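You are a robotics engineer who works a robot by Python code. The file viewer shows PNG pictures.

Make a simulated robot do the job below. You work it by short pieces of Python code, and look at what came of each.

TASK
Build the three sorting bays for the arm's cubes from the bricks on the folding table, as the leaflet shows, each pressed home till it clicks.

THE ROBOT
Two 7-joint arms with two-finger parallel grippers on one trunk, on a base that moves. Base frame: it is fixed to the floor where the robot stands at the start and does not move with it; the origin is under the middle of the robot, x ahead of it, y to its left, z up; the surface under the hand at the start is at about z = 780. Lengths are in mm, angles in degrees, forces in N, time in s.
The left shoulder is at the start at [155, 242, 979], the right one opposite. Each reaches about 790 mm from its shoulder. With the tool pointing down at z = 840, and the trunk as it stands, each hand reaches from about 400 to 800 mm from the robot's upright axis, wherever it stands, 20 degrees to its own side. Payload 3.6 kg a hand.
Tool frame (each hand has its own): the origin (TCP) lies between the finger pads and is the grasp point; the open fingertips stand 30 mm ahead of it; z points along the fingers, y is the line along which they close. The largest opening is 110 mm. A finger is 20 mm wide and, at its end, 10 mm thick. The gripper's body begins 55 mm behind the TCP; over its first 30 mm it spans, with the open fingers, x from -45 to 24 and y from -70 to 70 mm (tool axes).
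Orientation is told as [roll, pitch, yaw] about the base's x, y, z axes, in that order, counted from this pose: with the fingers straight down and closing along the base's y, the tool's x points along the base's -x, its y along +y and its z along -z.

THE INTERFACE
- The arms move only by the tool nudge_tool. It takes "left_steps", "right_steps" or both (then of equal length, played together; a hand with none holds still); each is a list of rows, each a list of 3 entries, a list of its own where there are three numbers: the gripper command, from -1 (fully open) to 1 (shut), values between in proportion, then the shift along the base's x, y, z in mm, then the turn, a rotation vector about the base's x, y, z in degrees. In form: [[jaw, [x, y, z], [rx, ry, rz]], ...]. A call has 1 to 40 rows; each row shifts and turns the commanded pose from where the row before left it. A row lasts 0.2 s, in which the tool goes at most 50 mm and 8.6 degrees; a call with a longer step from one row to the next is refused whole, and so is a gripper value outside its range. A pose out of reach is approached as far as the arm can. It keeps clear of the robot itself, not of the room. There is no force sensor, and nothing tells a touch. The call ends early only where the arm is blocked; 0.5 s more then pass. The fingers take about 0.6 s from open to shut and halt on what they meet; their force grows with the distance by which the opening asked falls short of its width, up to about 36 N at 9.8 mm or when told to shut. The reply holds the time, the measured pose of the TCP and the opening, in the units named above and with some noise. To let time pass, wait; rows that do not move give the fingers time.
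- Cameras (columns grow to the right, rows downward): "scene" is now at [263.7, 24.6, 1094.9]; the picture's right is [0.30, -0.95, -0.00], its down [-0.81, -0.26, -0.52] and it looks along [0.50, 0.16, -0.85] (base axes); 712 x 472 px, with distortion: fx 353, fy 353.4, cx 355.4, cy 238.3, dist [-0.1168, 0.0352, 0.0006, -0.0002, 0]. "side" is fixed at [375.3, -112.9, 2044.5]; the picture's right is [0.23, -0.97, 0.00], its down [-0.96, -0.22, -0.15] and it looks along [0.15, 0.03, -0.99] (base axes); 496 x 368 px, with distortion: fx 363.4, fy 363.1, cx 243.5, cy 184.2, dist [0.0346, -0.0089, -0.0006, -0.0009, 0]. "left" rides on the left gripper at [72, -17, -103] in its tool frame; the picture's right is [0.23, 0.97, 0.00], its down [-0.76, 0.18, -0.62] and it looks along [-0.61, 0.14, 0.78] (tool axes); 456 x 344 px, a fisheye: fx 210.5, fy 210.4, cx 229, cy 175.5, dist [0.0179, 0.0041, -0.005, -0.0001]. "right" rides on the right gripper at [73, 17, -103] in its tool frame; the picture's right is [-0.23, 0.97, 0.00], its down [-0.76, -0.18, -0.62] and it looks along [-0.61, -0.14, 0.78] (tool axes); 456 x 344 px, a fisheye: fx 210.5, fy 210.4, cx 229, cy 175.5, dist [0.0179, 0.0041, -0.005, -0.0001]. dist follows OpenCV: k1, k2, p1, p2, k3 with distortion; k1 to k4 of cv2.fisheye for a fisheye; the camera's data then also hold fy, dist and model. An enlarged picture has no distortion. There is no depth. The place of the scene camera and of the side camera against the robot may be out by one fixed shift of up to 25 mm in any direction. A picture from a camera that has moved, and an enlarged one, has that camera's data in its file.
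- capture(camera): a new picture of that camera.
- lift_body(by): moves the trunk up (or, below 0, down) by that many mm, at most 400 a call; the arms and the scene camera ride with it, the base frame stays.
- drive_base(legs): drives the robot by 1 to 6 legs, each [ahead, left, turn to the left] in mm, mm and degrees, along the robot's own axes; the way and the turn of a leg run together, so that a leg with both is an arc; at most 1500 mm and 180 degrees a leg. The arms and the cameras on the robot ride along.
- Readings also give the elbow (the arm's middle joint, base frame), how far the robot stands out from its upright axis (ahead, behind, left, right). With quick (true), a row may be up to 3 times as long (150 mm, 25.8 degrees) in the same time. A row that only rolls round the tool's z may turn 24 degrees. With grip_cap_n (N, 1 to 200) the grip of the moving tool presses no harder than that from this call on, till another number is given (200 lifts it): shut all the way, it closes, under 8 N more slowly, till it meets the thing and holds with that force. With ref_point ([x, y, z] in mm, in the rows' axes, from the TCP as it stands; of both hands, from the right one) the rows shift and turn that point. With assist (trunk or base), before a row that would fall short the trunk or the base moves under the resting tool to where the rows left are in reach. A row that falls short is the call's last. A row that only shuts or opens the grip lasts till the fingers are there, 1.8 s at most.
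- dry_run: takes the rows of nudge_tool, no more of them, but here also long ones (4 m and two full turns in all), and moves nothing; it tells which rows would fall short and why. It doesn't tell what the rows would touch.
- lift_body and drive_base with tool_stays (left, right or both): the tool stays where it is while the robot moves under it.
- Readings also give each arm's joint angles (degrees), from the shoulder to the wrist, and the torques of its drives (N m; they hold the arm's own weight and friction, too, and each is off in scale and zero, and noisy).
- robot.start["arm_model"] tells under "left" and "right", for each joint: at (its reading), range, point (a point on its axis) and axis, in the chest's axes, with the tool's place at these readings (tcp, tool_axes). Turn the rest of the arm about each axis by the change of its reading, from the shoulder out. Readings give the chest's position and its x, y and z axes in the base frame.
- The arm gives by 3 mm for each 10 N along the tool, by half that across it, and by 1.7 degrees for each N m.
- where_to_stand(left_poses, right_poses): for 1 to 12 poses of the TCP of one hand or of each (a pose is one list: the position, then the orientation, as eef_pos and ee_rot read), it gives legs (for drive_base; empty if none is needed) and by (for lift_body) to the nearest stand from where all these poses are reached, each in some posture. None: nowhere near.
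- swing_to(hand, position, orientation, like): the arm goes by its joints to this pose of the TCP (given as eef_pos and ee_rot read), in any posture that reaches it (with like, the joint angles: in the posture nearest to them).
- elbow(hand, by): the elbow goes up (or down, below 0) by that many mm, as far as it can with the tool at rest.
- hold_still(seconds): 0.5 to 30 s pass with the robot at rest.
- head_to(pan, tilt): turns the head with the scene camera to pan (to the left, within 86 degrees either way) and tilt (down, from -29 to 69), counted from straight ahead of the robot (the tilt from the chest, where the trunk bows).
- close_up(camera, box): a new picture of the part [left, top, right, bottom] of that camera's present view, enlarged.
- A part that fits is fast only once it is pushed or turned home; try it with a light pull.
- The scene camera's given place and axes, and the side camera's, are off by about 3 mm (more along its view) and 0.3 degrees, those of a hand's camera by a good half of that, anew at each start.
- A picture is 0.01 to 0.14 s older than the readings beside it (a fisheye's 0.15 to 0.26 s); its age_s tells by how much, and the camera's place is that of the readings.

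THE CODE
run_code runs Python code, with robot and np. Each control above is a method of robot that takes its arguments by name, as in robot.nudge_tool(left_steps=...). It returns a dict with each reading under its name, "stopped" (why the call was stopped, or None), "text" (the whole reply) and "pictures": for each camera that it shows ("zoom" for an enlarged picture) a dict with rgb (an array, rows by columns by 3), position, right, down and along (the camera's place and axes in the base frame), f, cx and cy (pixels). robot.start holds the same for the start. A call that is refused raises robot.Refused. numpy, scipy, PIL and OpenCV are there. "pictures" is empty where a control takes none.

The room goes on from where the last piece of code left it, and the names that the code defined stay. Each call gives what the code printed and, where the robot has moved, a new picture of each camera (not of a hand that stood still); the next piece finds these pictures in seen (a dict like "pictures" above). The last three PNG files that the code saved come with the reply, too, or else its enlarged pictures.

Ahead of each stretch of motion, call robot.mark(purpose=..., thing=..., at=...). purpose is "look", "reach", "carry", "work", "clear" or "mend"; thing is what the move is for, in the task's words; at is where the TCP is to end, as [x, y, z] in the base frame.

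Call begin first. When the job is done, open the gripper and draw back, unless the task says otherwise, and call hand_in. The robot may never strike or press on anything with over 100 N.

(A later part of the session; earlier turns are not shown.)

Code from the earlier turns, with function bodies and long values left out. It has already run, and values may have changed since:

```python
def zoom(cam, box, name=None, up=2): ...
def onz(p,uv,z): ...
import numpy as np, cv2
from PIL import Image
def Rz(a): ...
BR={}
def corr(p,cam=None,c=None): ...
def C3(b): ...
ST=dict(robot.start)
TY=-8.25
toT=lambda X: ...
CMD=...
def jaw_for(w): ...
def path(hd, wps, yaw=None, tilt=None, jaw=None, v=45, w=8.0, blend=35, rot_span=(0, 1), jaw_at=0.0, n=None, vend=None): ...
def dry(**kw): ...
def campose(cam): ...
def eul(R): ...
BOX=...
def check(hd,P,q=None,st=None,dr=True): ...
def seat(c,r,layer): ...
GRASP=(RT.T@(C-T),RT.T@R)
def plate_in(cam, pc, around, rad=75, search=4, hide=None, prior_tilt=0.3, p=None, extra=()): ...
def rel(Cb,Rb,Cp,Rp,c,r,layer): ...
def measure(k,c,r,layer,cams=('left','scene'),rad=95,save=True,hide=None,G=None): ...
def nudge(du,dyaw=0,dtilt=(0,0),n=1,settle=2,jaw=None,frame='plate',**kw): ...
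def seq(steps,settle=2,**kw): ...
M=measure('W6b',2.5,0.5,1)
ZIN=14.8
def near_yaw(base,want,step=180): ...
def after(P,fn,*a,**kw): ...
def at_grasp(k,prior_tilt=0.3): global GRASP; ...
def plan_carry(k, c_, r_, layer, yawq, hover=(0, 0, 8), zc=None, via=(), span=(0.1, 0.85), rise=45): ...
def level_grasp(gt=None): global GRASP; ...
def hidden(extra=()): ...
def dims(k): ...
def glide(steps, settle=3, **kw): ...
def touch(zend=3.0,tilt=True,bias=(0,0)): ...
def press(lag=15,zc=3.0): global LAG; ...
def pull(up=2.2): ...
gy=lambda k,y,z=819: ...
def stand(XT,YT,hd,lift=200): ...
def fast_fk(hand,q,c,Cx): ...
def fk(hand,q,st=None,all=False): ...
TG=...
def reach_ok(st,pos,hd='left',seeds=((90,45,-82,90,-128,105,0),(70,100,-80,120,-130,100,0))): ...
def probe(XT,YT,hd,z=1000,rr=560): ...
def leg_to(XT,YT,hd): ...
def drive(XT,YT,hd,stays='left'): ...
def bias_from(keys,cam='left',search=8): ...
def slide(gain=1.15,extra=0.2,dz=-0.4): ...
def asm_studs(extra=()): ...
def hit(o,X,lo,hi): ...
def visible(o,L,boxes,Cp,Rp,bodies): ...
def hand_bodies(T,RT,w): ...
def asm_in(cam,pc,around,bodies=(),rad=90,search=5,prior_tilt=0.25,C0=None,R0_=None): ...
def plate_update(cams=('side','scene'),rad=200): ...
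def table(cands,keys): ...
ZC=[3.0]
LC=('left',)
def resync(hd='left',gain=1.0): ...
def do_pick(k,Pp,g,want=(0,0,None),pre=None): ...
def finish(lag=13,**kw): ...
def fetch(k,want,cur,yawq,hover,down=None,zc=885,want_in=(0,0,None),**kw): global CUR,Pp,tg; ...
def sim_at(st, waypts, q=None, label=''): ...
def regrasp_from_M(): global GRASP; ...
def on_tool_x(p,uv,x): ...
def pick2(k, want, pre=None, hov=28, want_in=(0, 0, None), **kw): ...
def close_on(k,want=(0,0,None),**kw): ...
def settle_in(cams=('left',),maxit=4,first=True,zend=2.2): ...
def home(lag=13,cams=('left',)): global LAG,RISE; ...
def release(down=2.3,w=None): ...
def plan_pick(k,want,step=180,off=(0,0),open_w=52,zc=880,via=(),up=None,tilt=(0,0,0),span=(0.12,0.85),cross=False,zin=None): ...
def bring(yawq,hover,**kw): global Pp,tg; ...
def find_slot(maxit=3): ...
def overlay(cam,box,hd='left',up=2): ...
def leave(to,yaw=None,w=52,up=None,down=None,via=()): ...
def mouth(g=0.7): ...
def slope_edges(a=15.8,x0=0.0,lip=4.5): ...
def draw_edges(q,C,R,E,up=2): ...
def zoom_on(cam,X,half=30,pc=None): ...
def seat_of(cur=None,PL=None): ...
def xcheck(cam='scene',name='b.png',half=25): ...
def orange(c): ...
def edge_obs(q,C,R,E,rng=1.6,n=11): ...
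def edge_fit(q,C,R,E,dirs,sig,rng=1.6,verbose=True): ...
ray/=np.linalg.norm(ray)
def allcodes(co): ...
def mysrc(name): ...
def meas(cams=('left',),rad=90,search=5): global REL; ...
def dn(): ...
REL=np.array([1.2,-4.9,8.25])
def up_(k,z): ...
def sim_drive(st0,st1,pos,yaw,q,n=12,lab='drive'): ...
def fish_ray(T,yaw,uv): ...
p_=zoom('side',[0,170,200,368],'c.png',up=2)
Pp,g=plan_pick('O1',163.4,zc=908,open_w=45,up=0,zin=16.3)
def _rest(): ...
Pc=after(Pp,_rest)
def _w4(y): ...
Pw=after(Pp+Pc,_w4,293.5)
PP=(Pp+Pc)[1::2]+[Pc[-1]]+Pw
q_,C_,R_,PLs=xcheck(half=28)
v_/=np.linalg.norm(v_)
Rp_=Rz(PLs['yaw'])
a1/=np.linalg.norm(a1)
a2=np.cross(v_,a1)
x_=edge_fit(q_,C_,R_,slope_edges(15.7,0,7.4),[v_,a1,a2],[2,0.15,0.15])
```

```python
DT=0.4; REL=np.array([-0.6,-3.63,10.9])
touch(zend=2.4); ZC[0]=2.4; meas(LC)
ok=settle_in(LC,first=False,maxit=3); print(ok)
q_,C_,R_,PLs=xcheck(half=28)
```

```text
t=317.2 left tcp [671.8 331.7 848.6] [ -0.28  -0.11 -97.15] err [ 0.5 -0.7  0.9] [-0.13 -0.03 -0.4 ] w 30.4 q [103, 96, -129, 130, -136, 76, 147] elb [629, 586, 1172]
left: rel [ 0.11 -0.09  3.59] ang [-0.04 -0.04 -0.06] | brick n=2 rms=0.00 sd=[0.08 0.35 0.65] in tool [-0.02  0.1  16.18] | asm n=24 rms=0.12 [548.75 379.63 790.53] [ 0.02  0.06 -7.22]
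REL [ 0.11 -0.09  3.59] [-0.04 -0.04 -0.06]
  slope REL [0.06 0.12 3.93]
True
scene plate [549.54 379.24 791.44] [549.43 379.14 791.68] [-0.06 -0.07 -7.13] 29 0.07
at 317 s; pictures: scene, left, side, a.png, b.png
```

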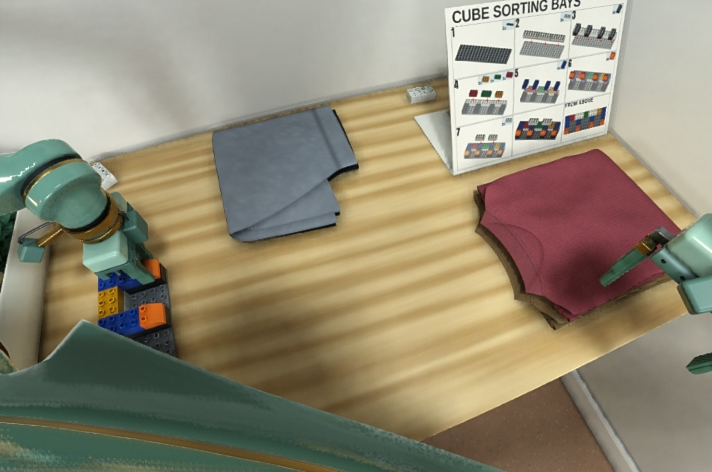

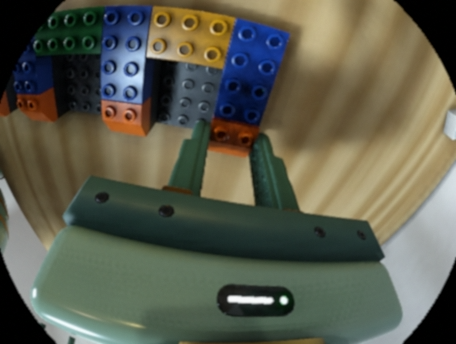

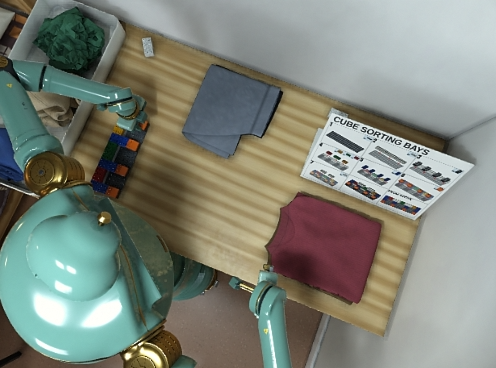

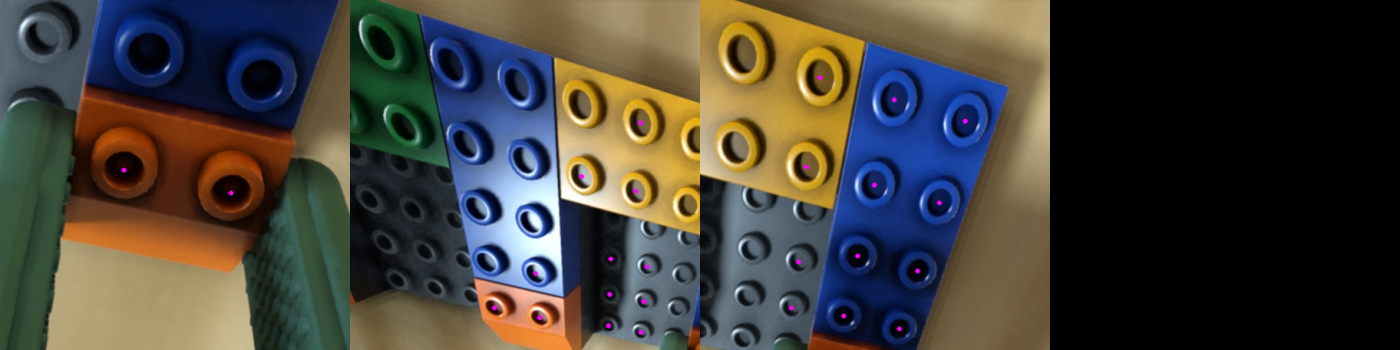

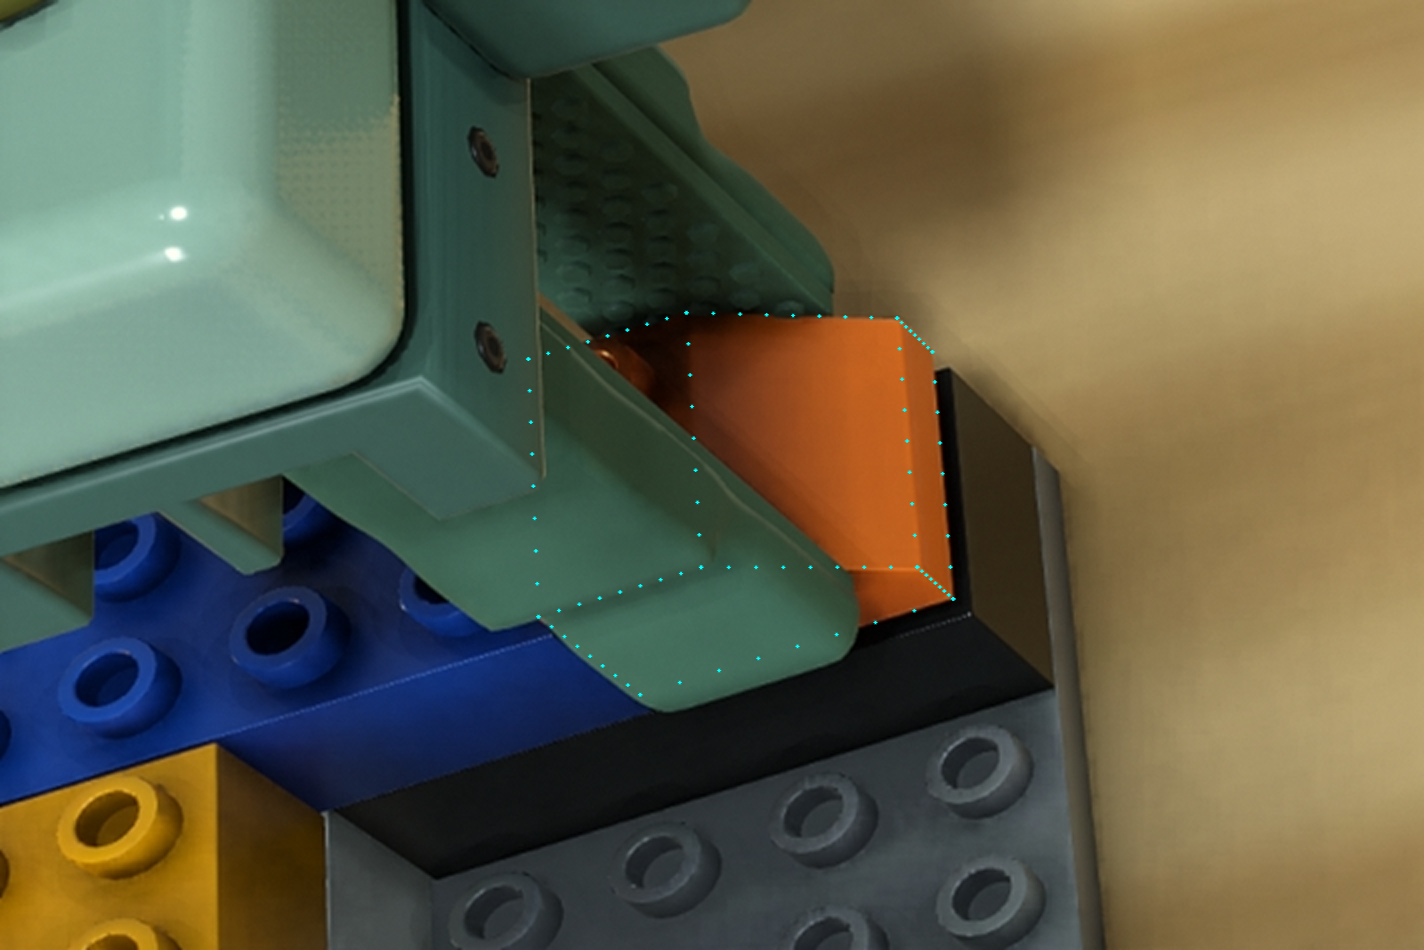

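```python
ok=home(lag=11); print(ok)
q_,C_,R_,PLs=xcheck(half=28)
```

```text
t=318.7 left tcp [671.2 331.7 844.6] [ -0.16  -0.1  -97.06] err [-0.2 -0.6 10.3] [-0.13 -0.15 -0.31] w 30.4 q [102, 95, -130, 130, -135, 75, 148] elb [629, 584, 1171]
[0.12, -1.91, 0.32, 0.31, 0.1, -0.73, 0.18]
left: rel [ 0.14 -0.14 -0.18] ang [ 0.03 -0.08  0.07] | brick n=2 rms=0.00 sd=[0.08 0.35 0.65] in tool [ 0.01  0.09 16.11] | asm n=23 rms=0.11 [548.16 379.71 790.17] [-0.03 -0.03 -7.24]
REL [ 0.14 -0.14 -0.18] [ 0.03 -0.08  0.07]
  slope REL [0.09 0.07 0.16]
t=320.1 left tcp [673.1 332.  848.9] [ -0.05  -0.26 -96.88] err [ 1.7 -0.3  1. ] [-0.3  -0.24 -0.13] w 30.4 q [102, 96, -128, 130, -136, 76, 147] elb [626, 584, 1171]
left: rel [ 0.33 -0.08  0.07] ang [ 0.01  0.45 -0.06] | brick n=2 rms=0.00 sd=[0.09 0.35 0.65] in tool [ 0.02  0.09 16.09] | asm n=22 rms=0.11 [550.03 379.12 792.78] [-0.17 -0.66 -6.92]
REL [ 0.33 -0.08  0.07] [ 0.01  0.45 -0.06]
  slope REL [0.28 0.12 0.41]
brick rose by 4.4
True
scene plate [551.16 378.84 794.14] [552.35 379.91 791.68] [-0.11 -0.65 -6.8 ] 29 0.1
at 320 s; pictures: scene, side, a.png, b.png
```

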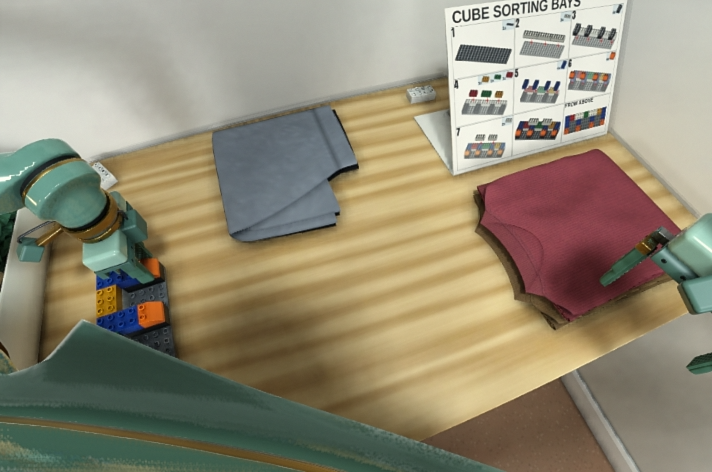

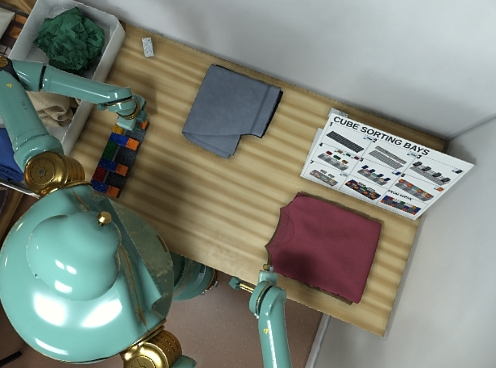

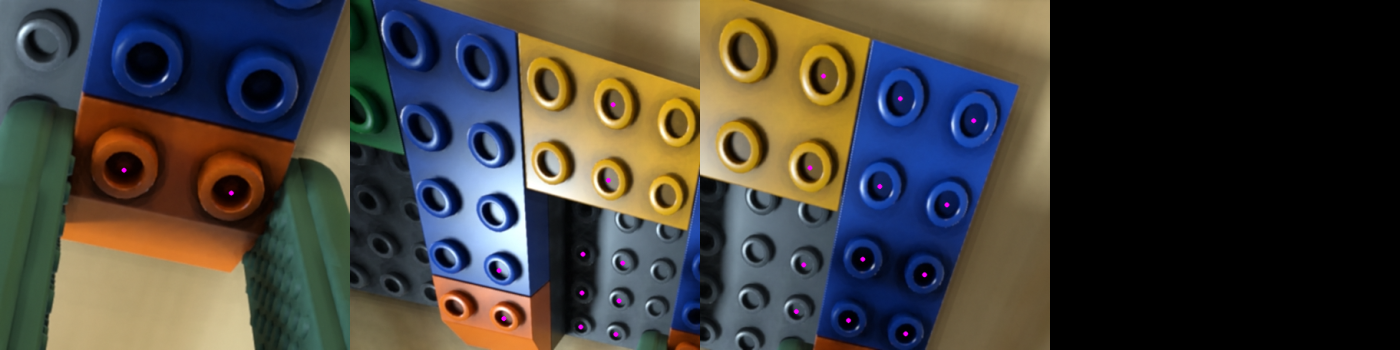

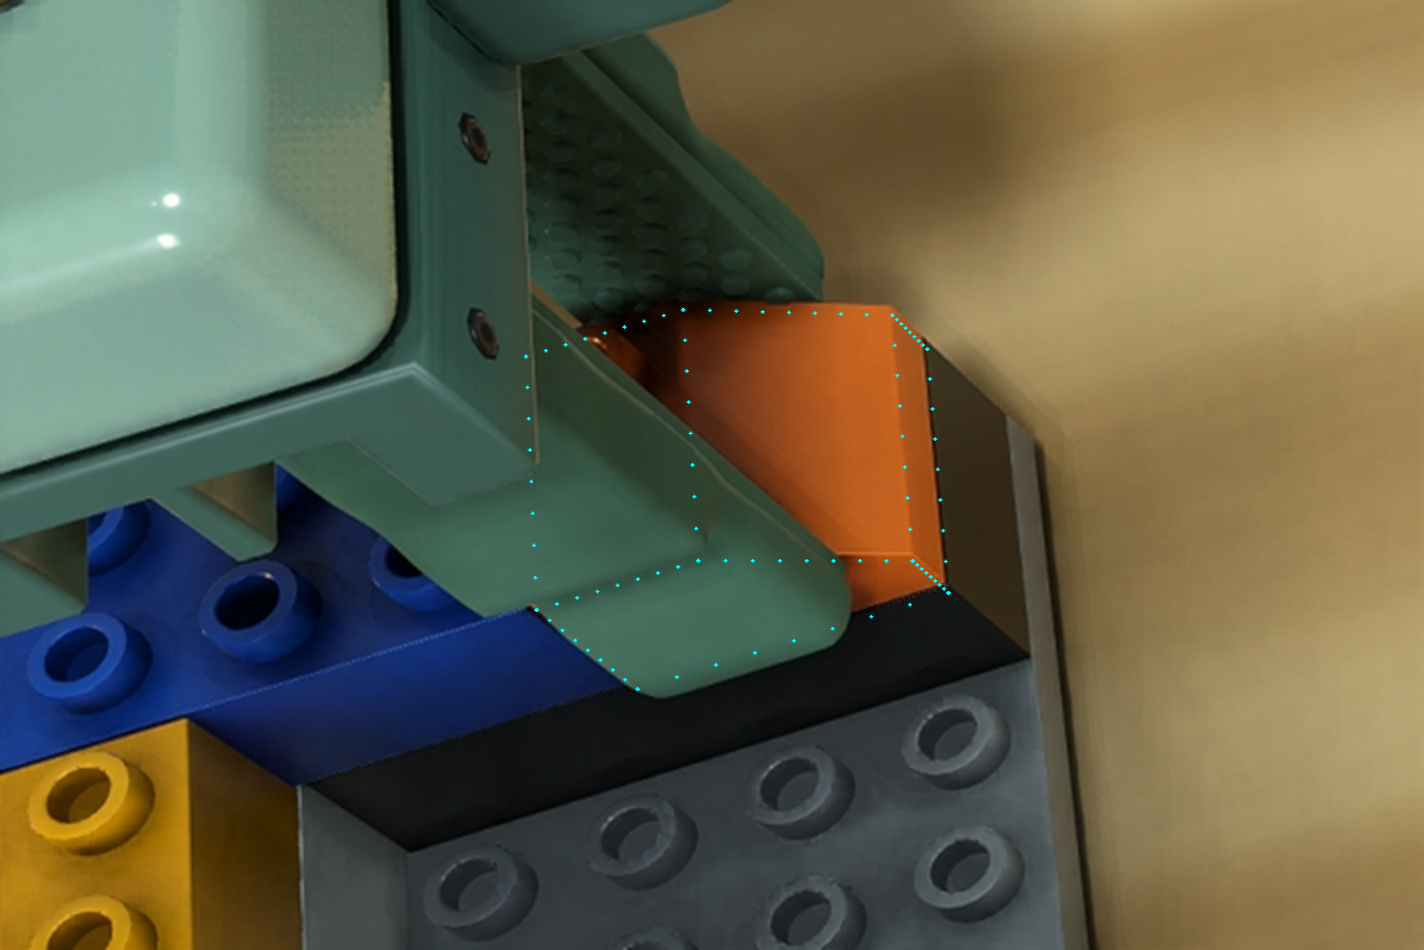

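```python
Pr=release(down=dn())
Pp,g=after(Pr,plan_pick,'W4a',203.5,zc=890,open_w=52)
check('left',Pr+Pp,dr=False); t=dry(left=Pr+Pp); print(t[:100]); assert 'every row' in t
do_pick('W4a',Pp,g,pre=Pr)
plate_update(('side',)); CUR=('W4a',11.5,0.5,3)
print(GRASP[0].round(2),ST['left_grip_width'])
p_=zoom_on('scene',seat(16.5,4.5,2)-[0,0,15],half=28); Image.fromarray(p_['rgb']).resize((1424,950),Image.LANCZOS).save('b.png')
```

```text
17 rows; end q [82, 62, -116, 35, -80, 73, 16] maxerr 0.2 elb [707, 432, 1133] clear {'tray': 32, 'clothes': 73, 'back': 25} 
every row is in reach
STOPPED stopped in row 13 (left hand): the arm was blocked; the commanded pose is now the measured one
t: 323.7
left_eef_pos: [962.1, 397.2, 870.4]
left_ee_rot: [0.1, -0.4, -155.1]
left_grip_width: 52.5
left_joint angles: [90.4, 71.6, -108.2, 50.2, -97.7, 81.7, 23.2]
left_joint torques: [10.46, 1.07, 4.78, -1.86, 0.05, 0.03, -0.15]
left_elbow: [701.0, 471.0, 1159.3]
right_eef_pos: [239.7, -199.1, 984.6]
right_ee_rot: [0.2, 0.0, -85.5]
right_grip_width: 110.2
right_joint angles: [112.4, 67.9, -107.6, 135.6, -120.4, 99.7, -104.0]
right_joint torques: [9.77, -1.81, 4.47, 0.11, 0.0, -0.05, 0.12]
right_elbow: [-36.1, -273.7, 1211.1]
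left joints allow a turn about the tool's z of: [190.0, -150.0]
trunk travel left (down, up): [-300.0, 463.0]
robot x, y, heading: [185.2, 244.0, -45.5]
stands out: [493.0, 289.0, 763.0, 586.0]
chest position: [223.3, 204.4, 1186.4]
chest axes: [[0.6915, -0.7071, -0.1477], [0.715, 0.6992, 0.0001], [0.1032, -0.1057, 0.989]]
head pan, tilt: [17.6, 58.4]
stopped in row 13 (left hand): the arm was blocked; the commanded pose is now the measured one
Traceback (most recent call last):
  File "code144", line 5, in <module>
    do_pick('W4a',Pp,g,pre=Pr)
    ~~~~~~~^^^^^^^^^^^^^^^^^^^
  File "code70", line 18, in do_pick
    mark('reach',NAME[k],g); run(left=Pp)
                             ~~~^^^^^^^^^
RuntimeError: stopped
at 324 s; pictures: scene, left, side
```

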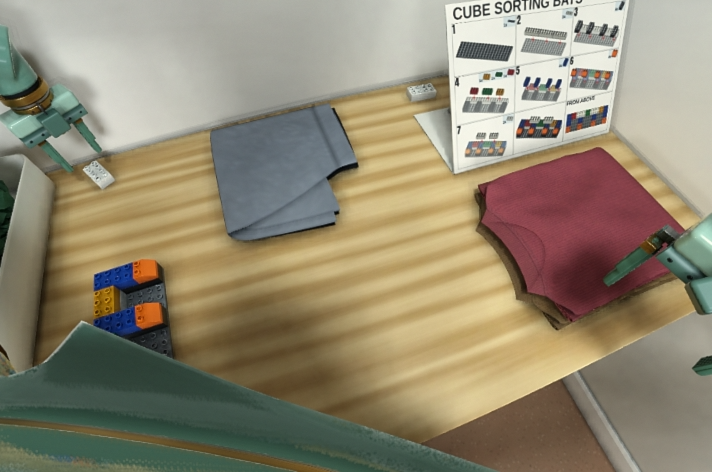

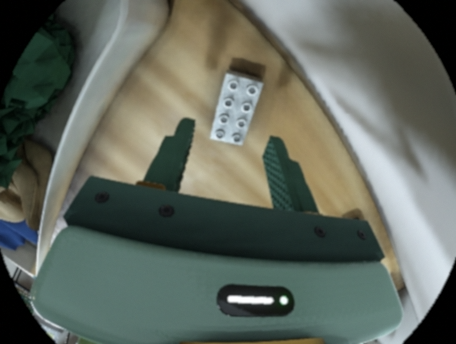

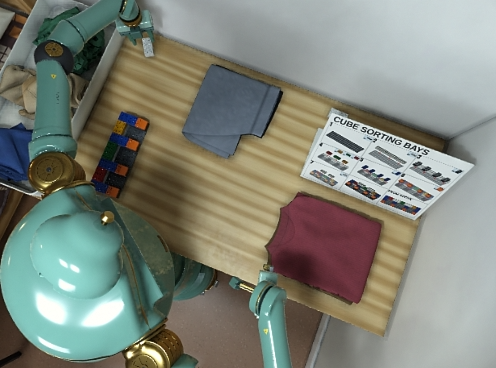

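```python
for i,r_ in enumerate(Pp): print(i+1,r_[0].round(1),round(r_[3],1))
p1=corr(zoom('side',[95,0,185,68],'a.png',up=3),'side')
p2=corr(zoom('scene',[0,40,190,200],'b.png',up=2),'scene')
p3=campose('left'); Image.fromarray(p3['rgb']).resize((1368,1032),Image.LANCZOS).save('c.png')
print(p3['position'],toT(p3['position']))
```

```text
1 [671.4 332.4 854.1] 263.3
2 [678.  333.8 883.5] 263.3
3 [717.4 342.6 890. ] 258.4
4 [754.3 350.8 890. ] 251.0
5 [785.4 357.7 890. ] 243.5
6 [814.3 364.2 890. ] 236.1
7 [842.6 370.5 890. ] 228.7
8 [871.9 377.  890. ] 221.3
9 [904.1 384.2 890. ] 213.9
10 [943.  392.8 889.7] 206.7
11 [966.7 398.1 861.2] 203.7
12 [966.7 398.1 829.9] 203.7
13 [966.7 398.1 819.4] 203.7
14 [966.7 398.1 819.4] 203.7
15 [966.7 398.1 819.4] 203.7
[1020.6  442.3  972.9] [946.57141868 584.17137839 972.9       ]
at 324 s; pictures: a.png, b.png, c.png
```

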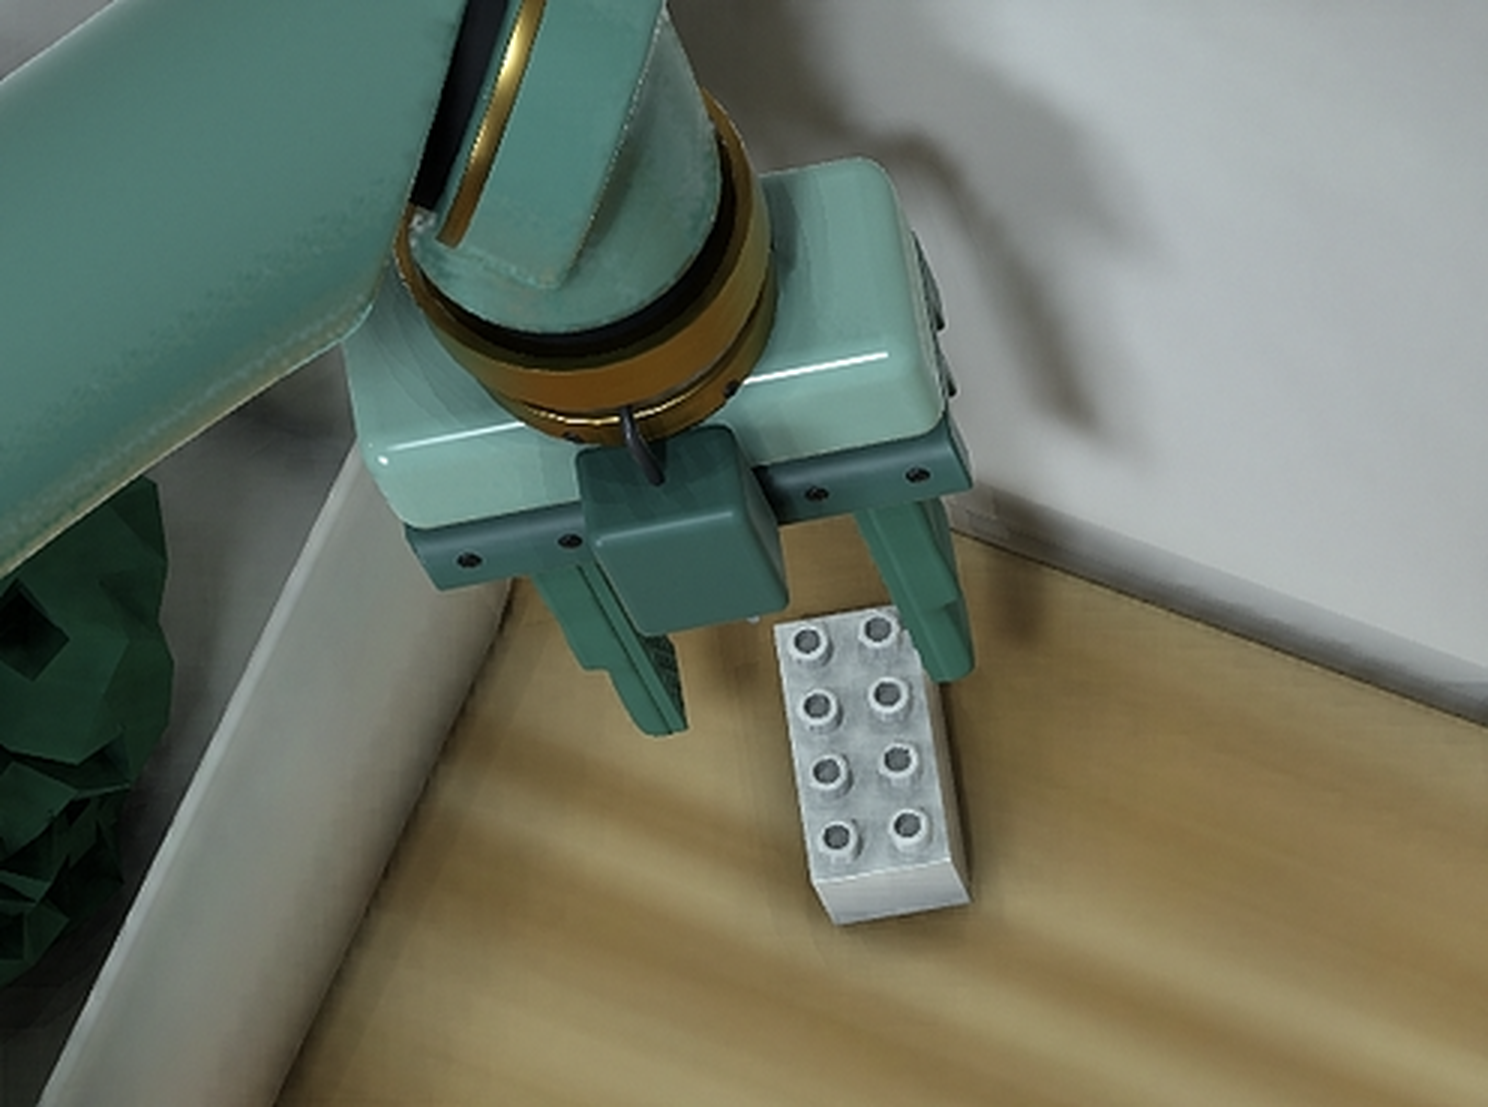

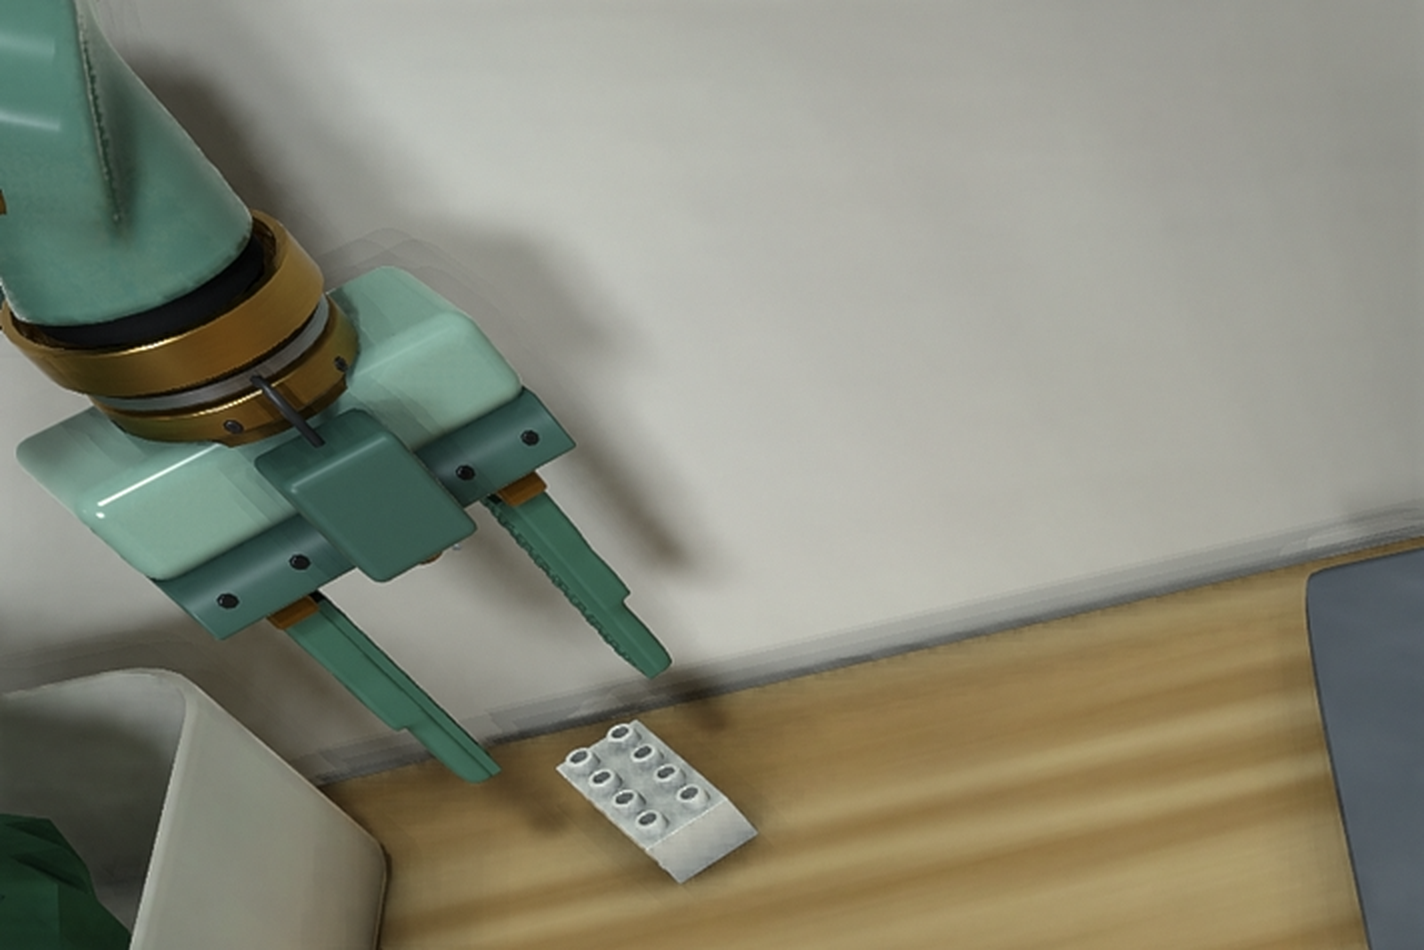

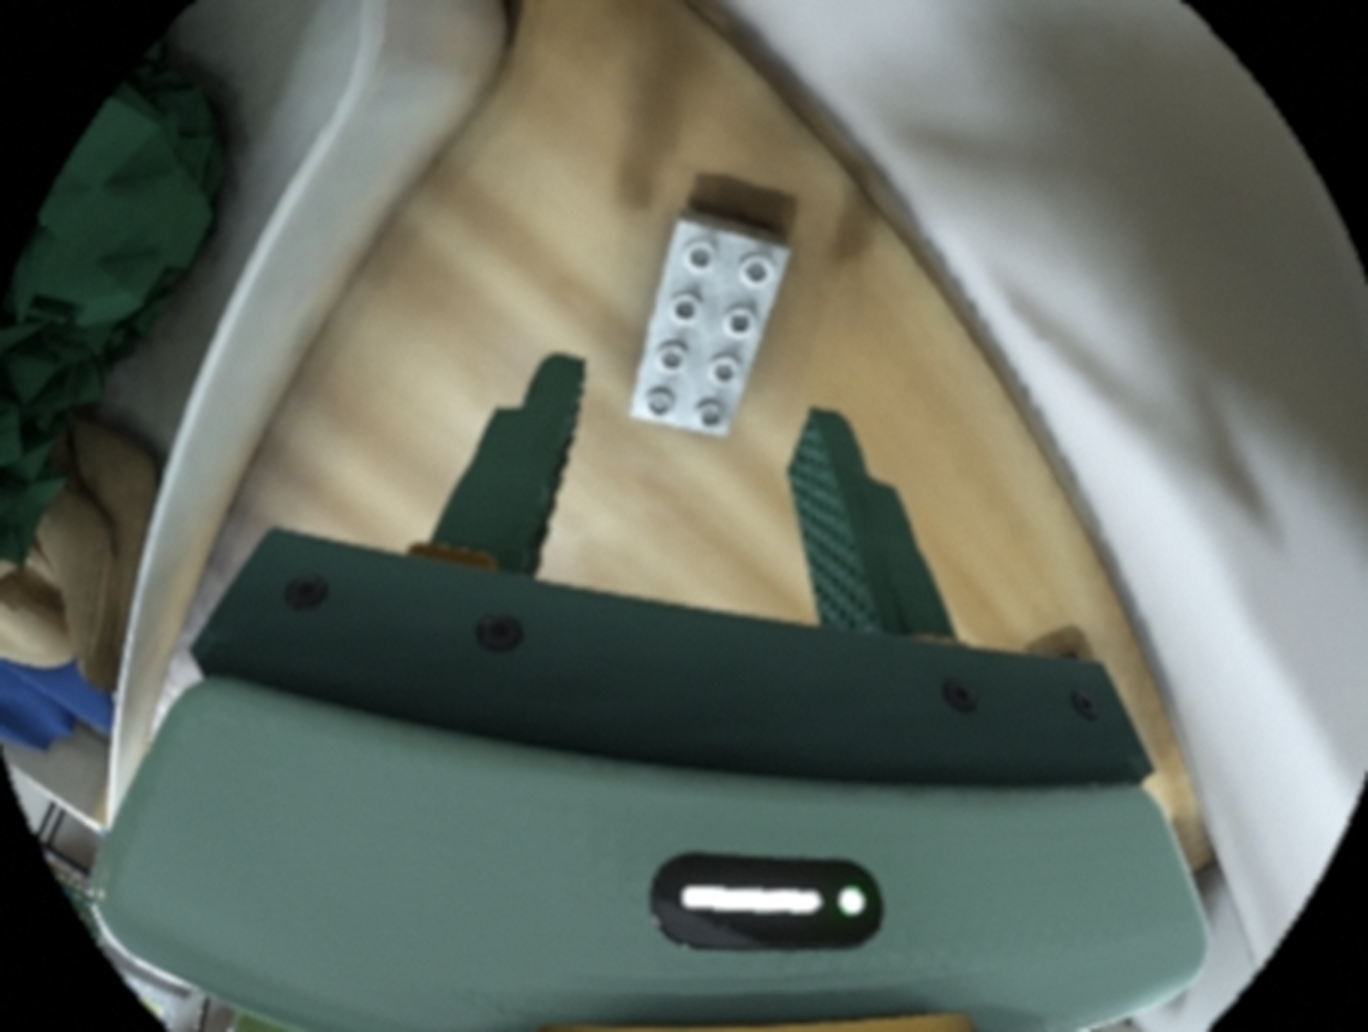

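```python
for cam in ('side','scene','left'): bias_from(['W4a'],cam,search=6)
plate_update(('side',))
print(mysrc('run')[1])
# table's far edge and tray corner as seen by the hand camera
pz=corr(zoom('left',[200,0,456,260],'a.png',up=3),'left')
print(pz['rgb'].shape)
```

```text
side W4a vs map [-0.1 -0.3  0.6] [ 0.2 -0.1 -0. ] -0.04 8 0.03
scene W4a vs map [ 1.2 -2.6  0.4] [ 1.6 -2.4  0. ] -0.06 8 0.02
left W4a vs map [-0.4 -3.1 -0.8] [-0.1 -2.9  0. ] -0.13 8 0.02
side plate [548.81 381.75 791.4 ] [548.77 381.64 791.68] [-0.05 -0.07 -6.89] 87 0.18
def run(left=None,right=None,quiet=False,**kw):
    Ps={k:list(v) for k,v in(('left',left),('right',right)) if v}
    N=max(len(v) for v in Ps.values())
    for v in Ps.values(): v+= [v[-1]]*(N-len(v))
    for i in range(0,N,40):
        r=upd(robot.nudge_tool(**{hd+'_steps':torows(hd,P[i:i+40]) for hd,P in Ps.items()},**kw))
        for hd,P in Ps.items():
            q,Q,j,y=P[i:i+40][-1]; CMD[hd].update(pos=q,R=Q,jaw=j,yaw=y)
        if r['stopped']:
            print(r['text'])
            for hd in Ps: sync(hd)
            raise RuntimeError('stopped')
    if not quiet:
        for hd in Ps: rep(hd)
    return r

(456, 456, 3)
at 324 s; pictures: a.png
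```

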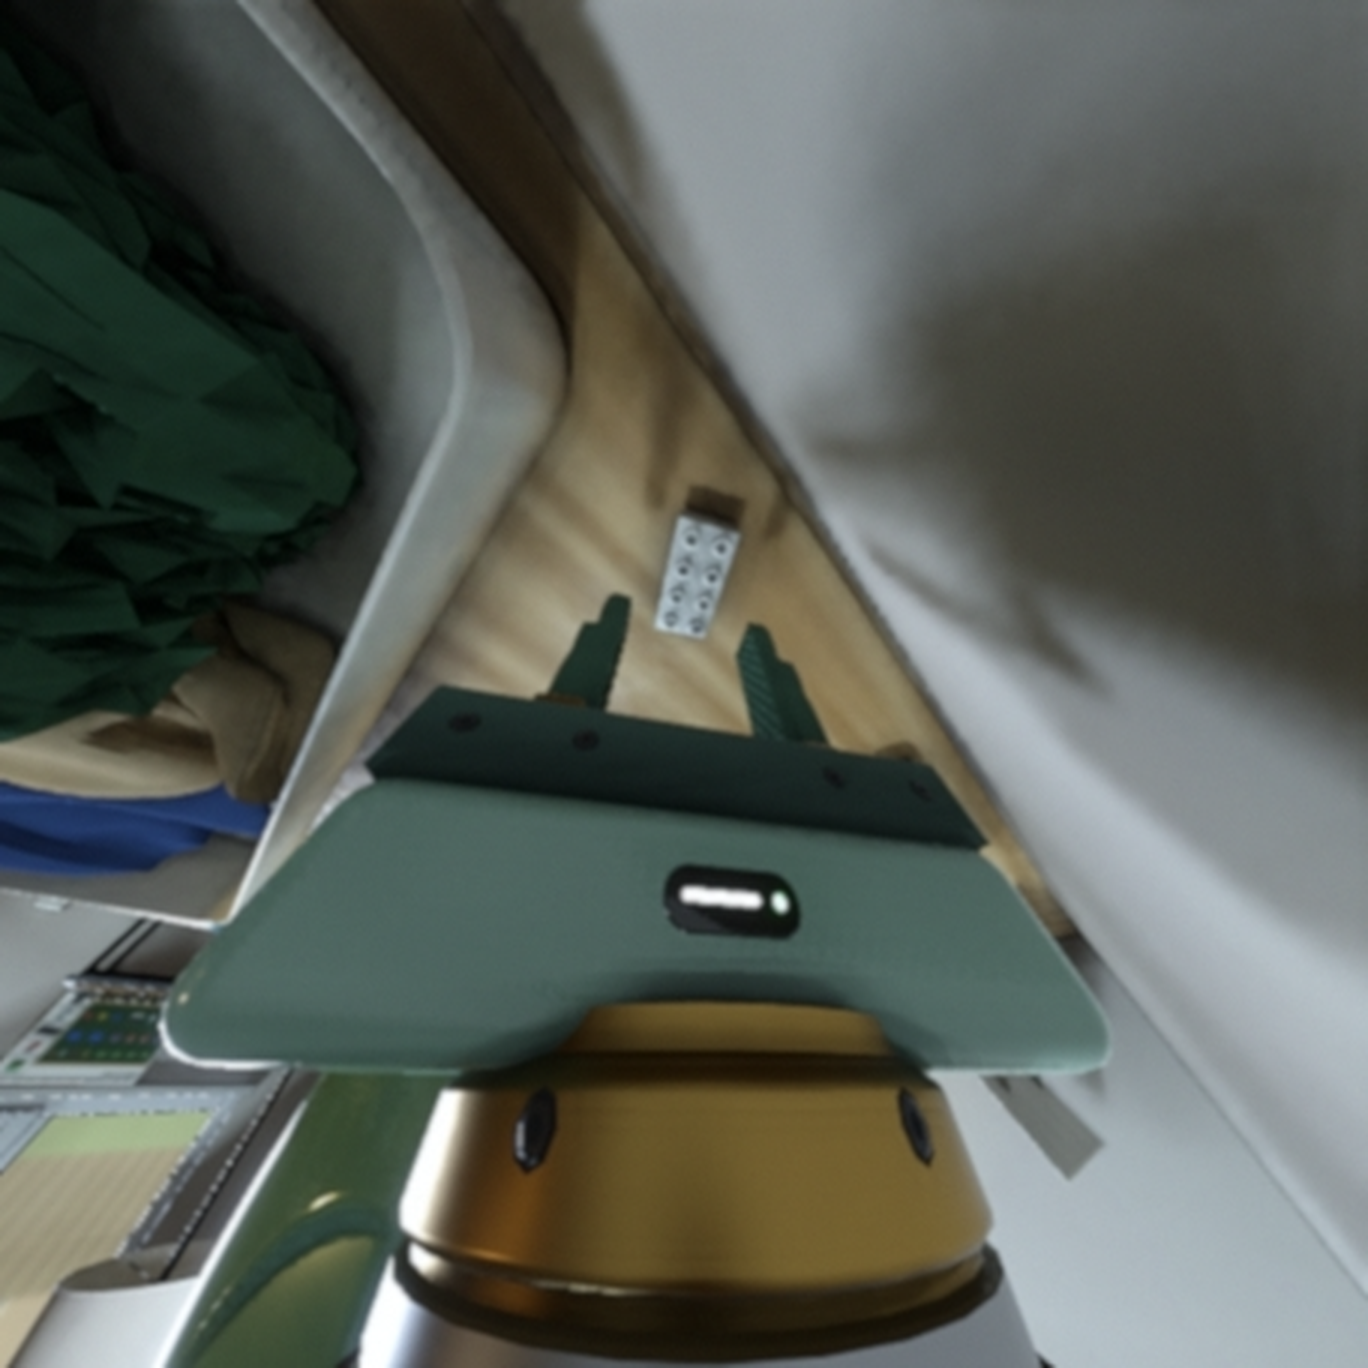

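```python
def tri_(obs):
    A=np.zeros((3,3)); b=np.zeros(3)
    for o,d in obs:
        Q=np.eye(3)-np.outer(d,d); A+=Q; b+=Q@o
    X=np.linalg.solve(A,b); return X,[round(float(np.linalg.norm(np.cross(X-o,d))),1) for o,d in obs]
o1=(p1['position'],ray(p1,np.array([1092,428.])/3)); o2=(p2['position'],ray(p2,np.array([686,568.])/2)); o3=(pz['position'],ray(pz,np.array([1085,680.])/3))
for ob in ([o1,o2],[o2,o3],[o1,o3],[o1,o2,o3]):
    X,e=tri_(ob); print(toT(X).round(1),e)
# the table's far edge from the hand camera
for uv in ((575,170),(790,505),(1000,850)):
    print('edge',toT(onz(pz,np.array(uv)/3.,780.5)).round(1))
ph=corr(zoom('left',[280,90,456,260],'a.png',up=3),'left')
pr=corr(zoom('side',[110,0,170,45],'b.png',up=3),'side')
```

```text
[973.2 499.5 832.4] [0.8, 0.8]
[964.4 477.3 879.5] [34.9, 34.9]
[964.4 475.1 899.9] [21.6, 21.6]
[958.8 478.5 879.8] [8.0, 31.5, 38.6]
edge [963.8 657.2 780.5]
edge [962.2 519.9 780.5]
edge [944.2 -37.  780.5]
at 324 s; pictures: a.png, b.png
```

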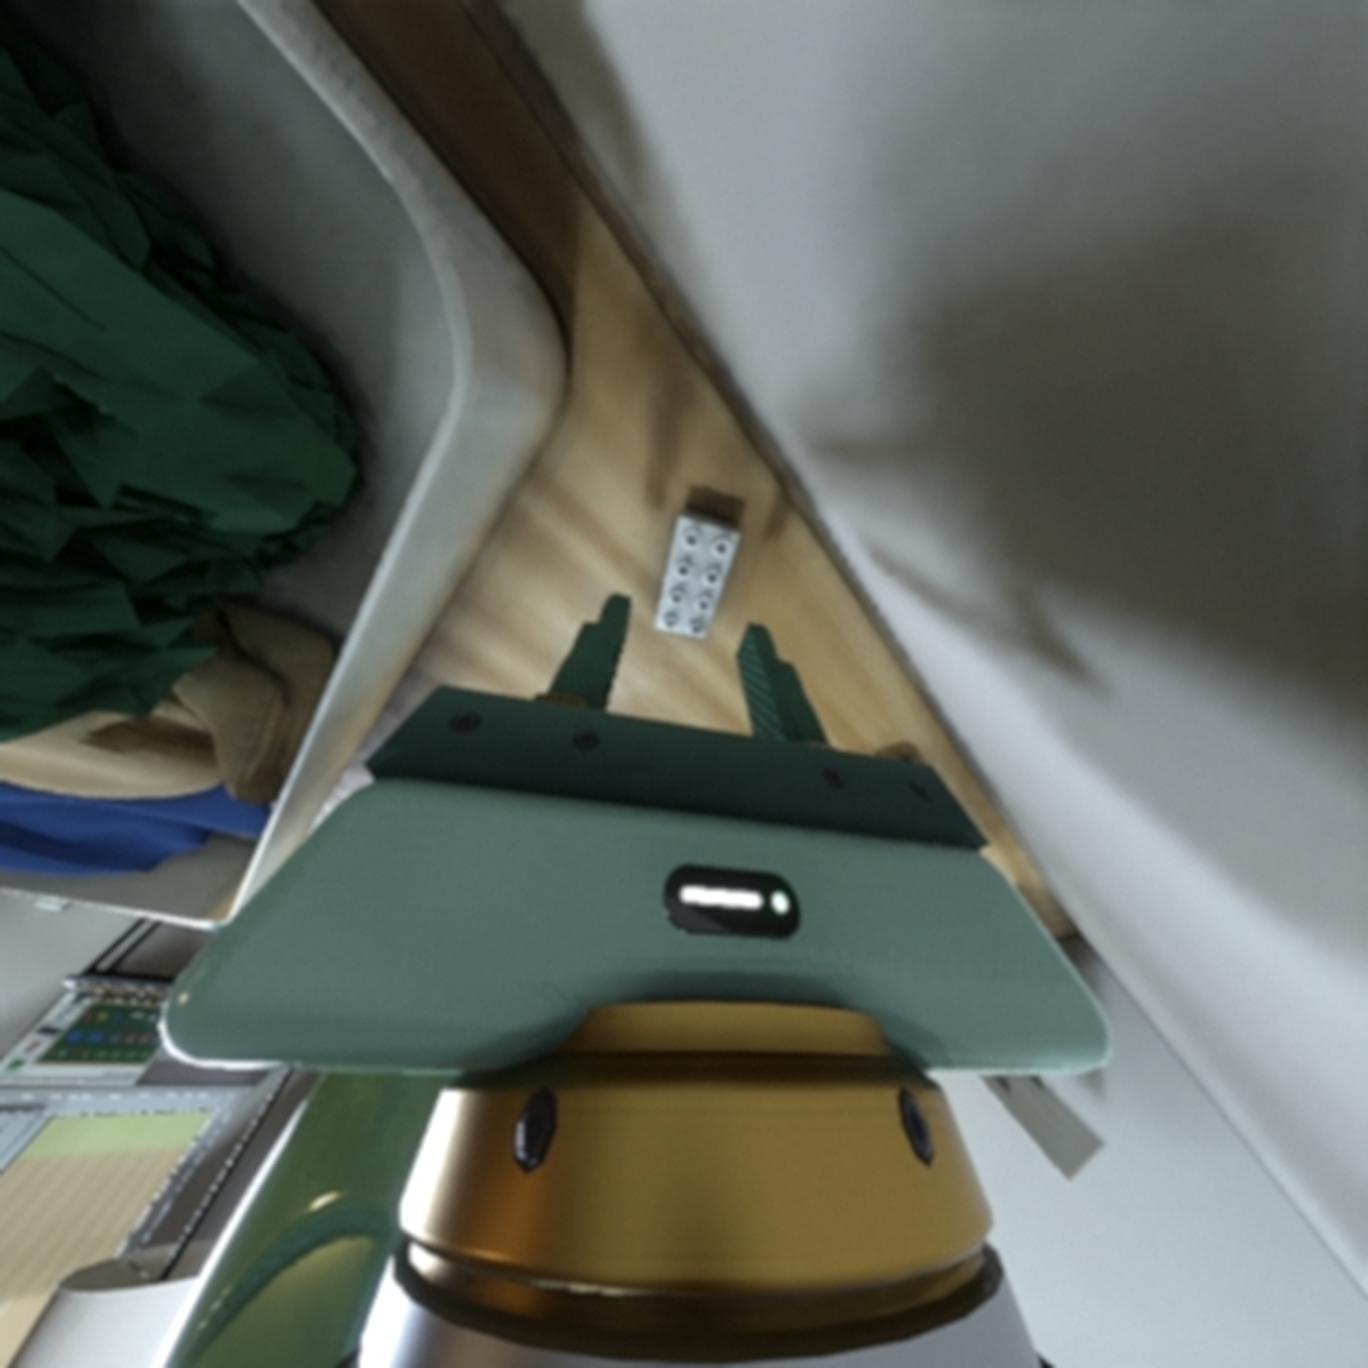

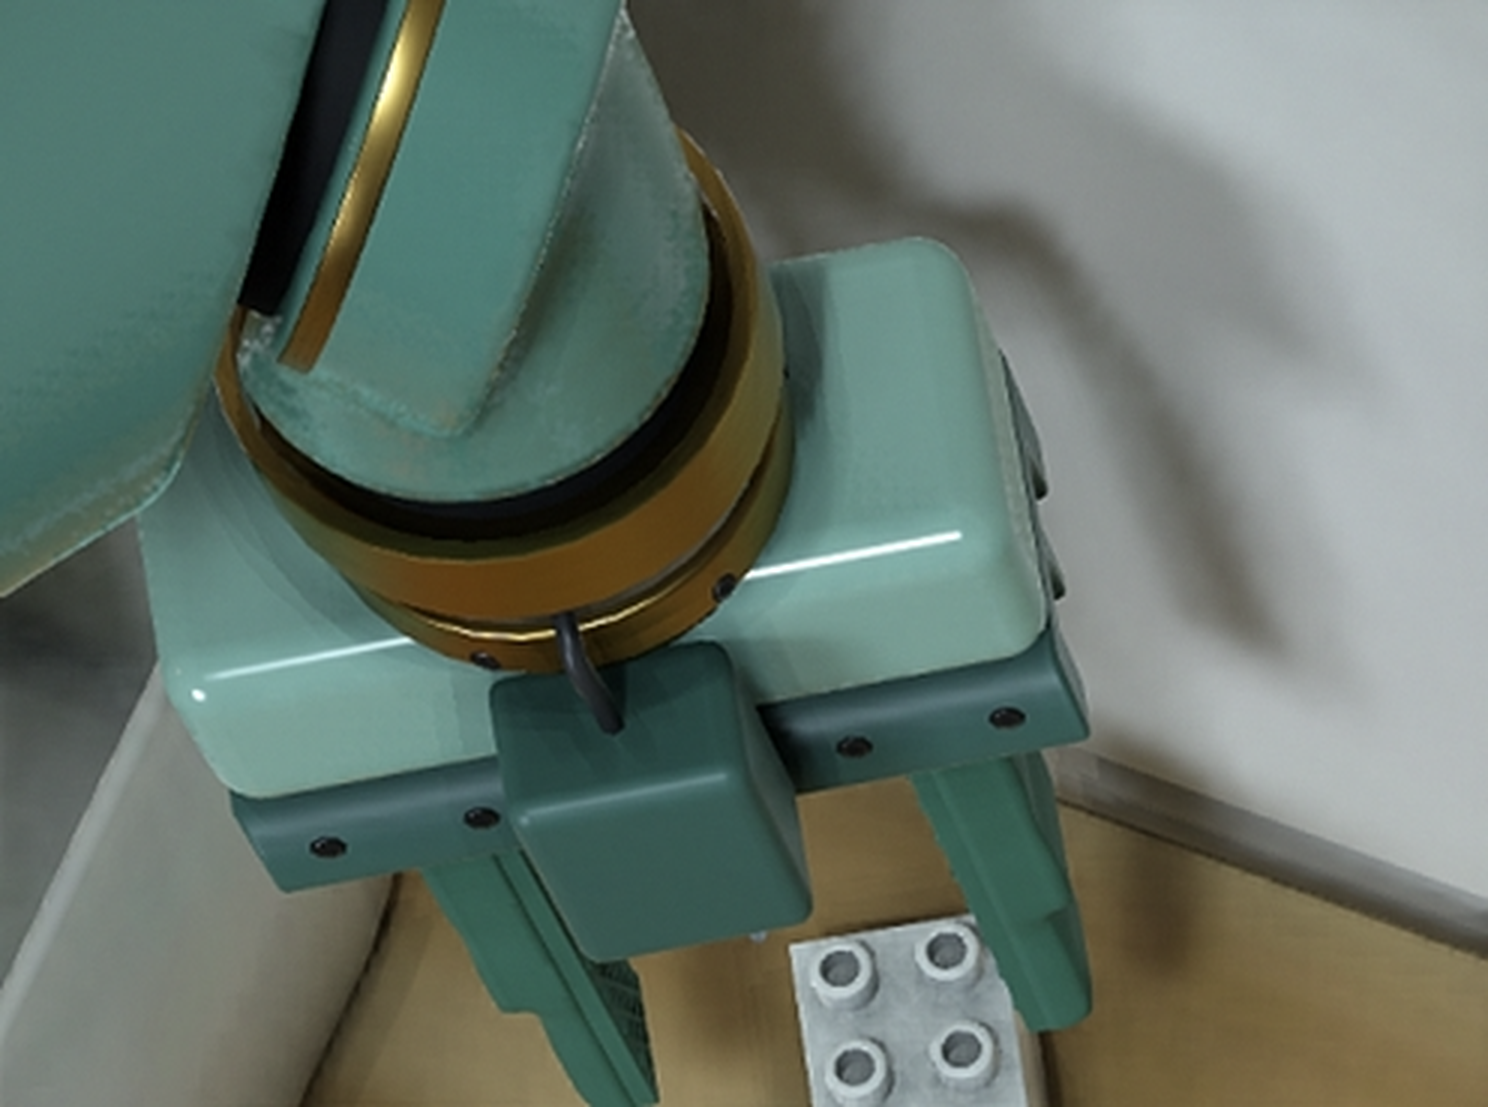

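```python
BOX['back']=([972,-900,0],[1200,1500,2500])
def fromT(v): return Rz(TY)@np.array(v,float)
def boxpts(x,y,z,n=(2,5,3)): return np.array([[a,b,c,0] for a in np.linspace(*x,n[0]) for b in np.linspace(*y,n[1]) for c in np.linspace(*z,n[2])])
HANDP=np.vstack([boxpts((-24,24),(-70,70),(-75,-55),(3,9,2)),boxpts((-28,28),(-72,72),(-110,-75),(3,9,3)),boxpts((-45,-24),(-17,17),(-100,-55)),[[81,-19,-114,26]],[[0,0,z,46] for z in (-130,-160,-190,-220)]])
def hand_X(p,R): return (p+HANDP[:,:3]@R.T)@Rz(TY), HANDP[:,3]
def wall_gap(P): 
    return np.array([973-(lambda X,r:(X[:,0]+r).max())(*hand_X(p,R)) for p,R,*_ in P])
c=CMD['left']; print(c['pos'],c['yaw'],c['jaw'],toT(c['pos']).round(),wall_gap([(c['pos'],c['R'])]).round(1))
BR['W4a']['x']-=0.2; BR['W4a']['y']-=2.5
g=C3(BR['W4a'])+[0,0,ZIN]+Rz(23.5)@np.array([-2,0,0]); gT=toT(g); print(gT.round(1))
hov=g+[0,0,28]
Pm=path('left',[fromT([842,520,878]),fromT([850,500,878]),fromT([876,515,874]),hov+[-4,-1,14],hov],yaw=23.6,tilt=[0,0,0],jaw=jaw_for(50),rot_span=(0.14,0.86),blend=14,v=25,w=8.2)
Pm+=[Pm[-1]]*2
print([(int(toT(p)[0]),int(y)) for p,R,j,y in Pm]); print(wall_gap(Pm).round().astype(int).tolist())
check('left',Pm+[(g,Pm[-1][1],Pm[-1][2],Pm[-1][3])])
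Image.fromarray(seen['side']['rgb']).save('a.png')
```

```text
[962.1 397.2 870.4] 204.9 0.054545454545454564 [895. 531. 870.] [-6.1]
[898.  529.1 819.4]
[(889, 204), (875, 203), (868, 194), (863, 186), (858, 178), (854, 170), (850, 162), (847, 154), (845, 146), (845, 138), (846, 130), (847, 122), (850, 114), (853, 106), (857, 98), (860, 90), (863, 81), (866, 73), (869, 65), (873, 57), (876, 49), (880, 41), (884, 33), (889, 25), (896, 23), (898, 23), (898, 23), (898, 23)]
[0, 12, 11, 10, 10, 10, 13, 16, 20, 23, 27, 32, 37, 42, 39, 37, 37, 31, 26, 22, 20, 19, 20, 21, 15, 13, 13, 13]
29 rows; end q [83, 65, -111, 41, -87, 74, -160] maxerr 0.2 elb [707, 444, 1132] clear {'tray': 26, 'clothes': 73, 'back': 3} every row is in reach
at 324 s; pictures: scene, side, a.png
```

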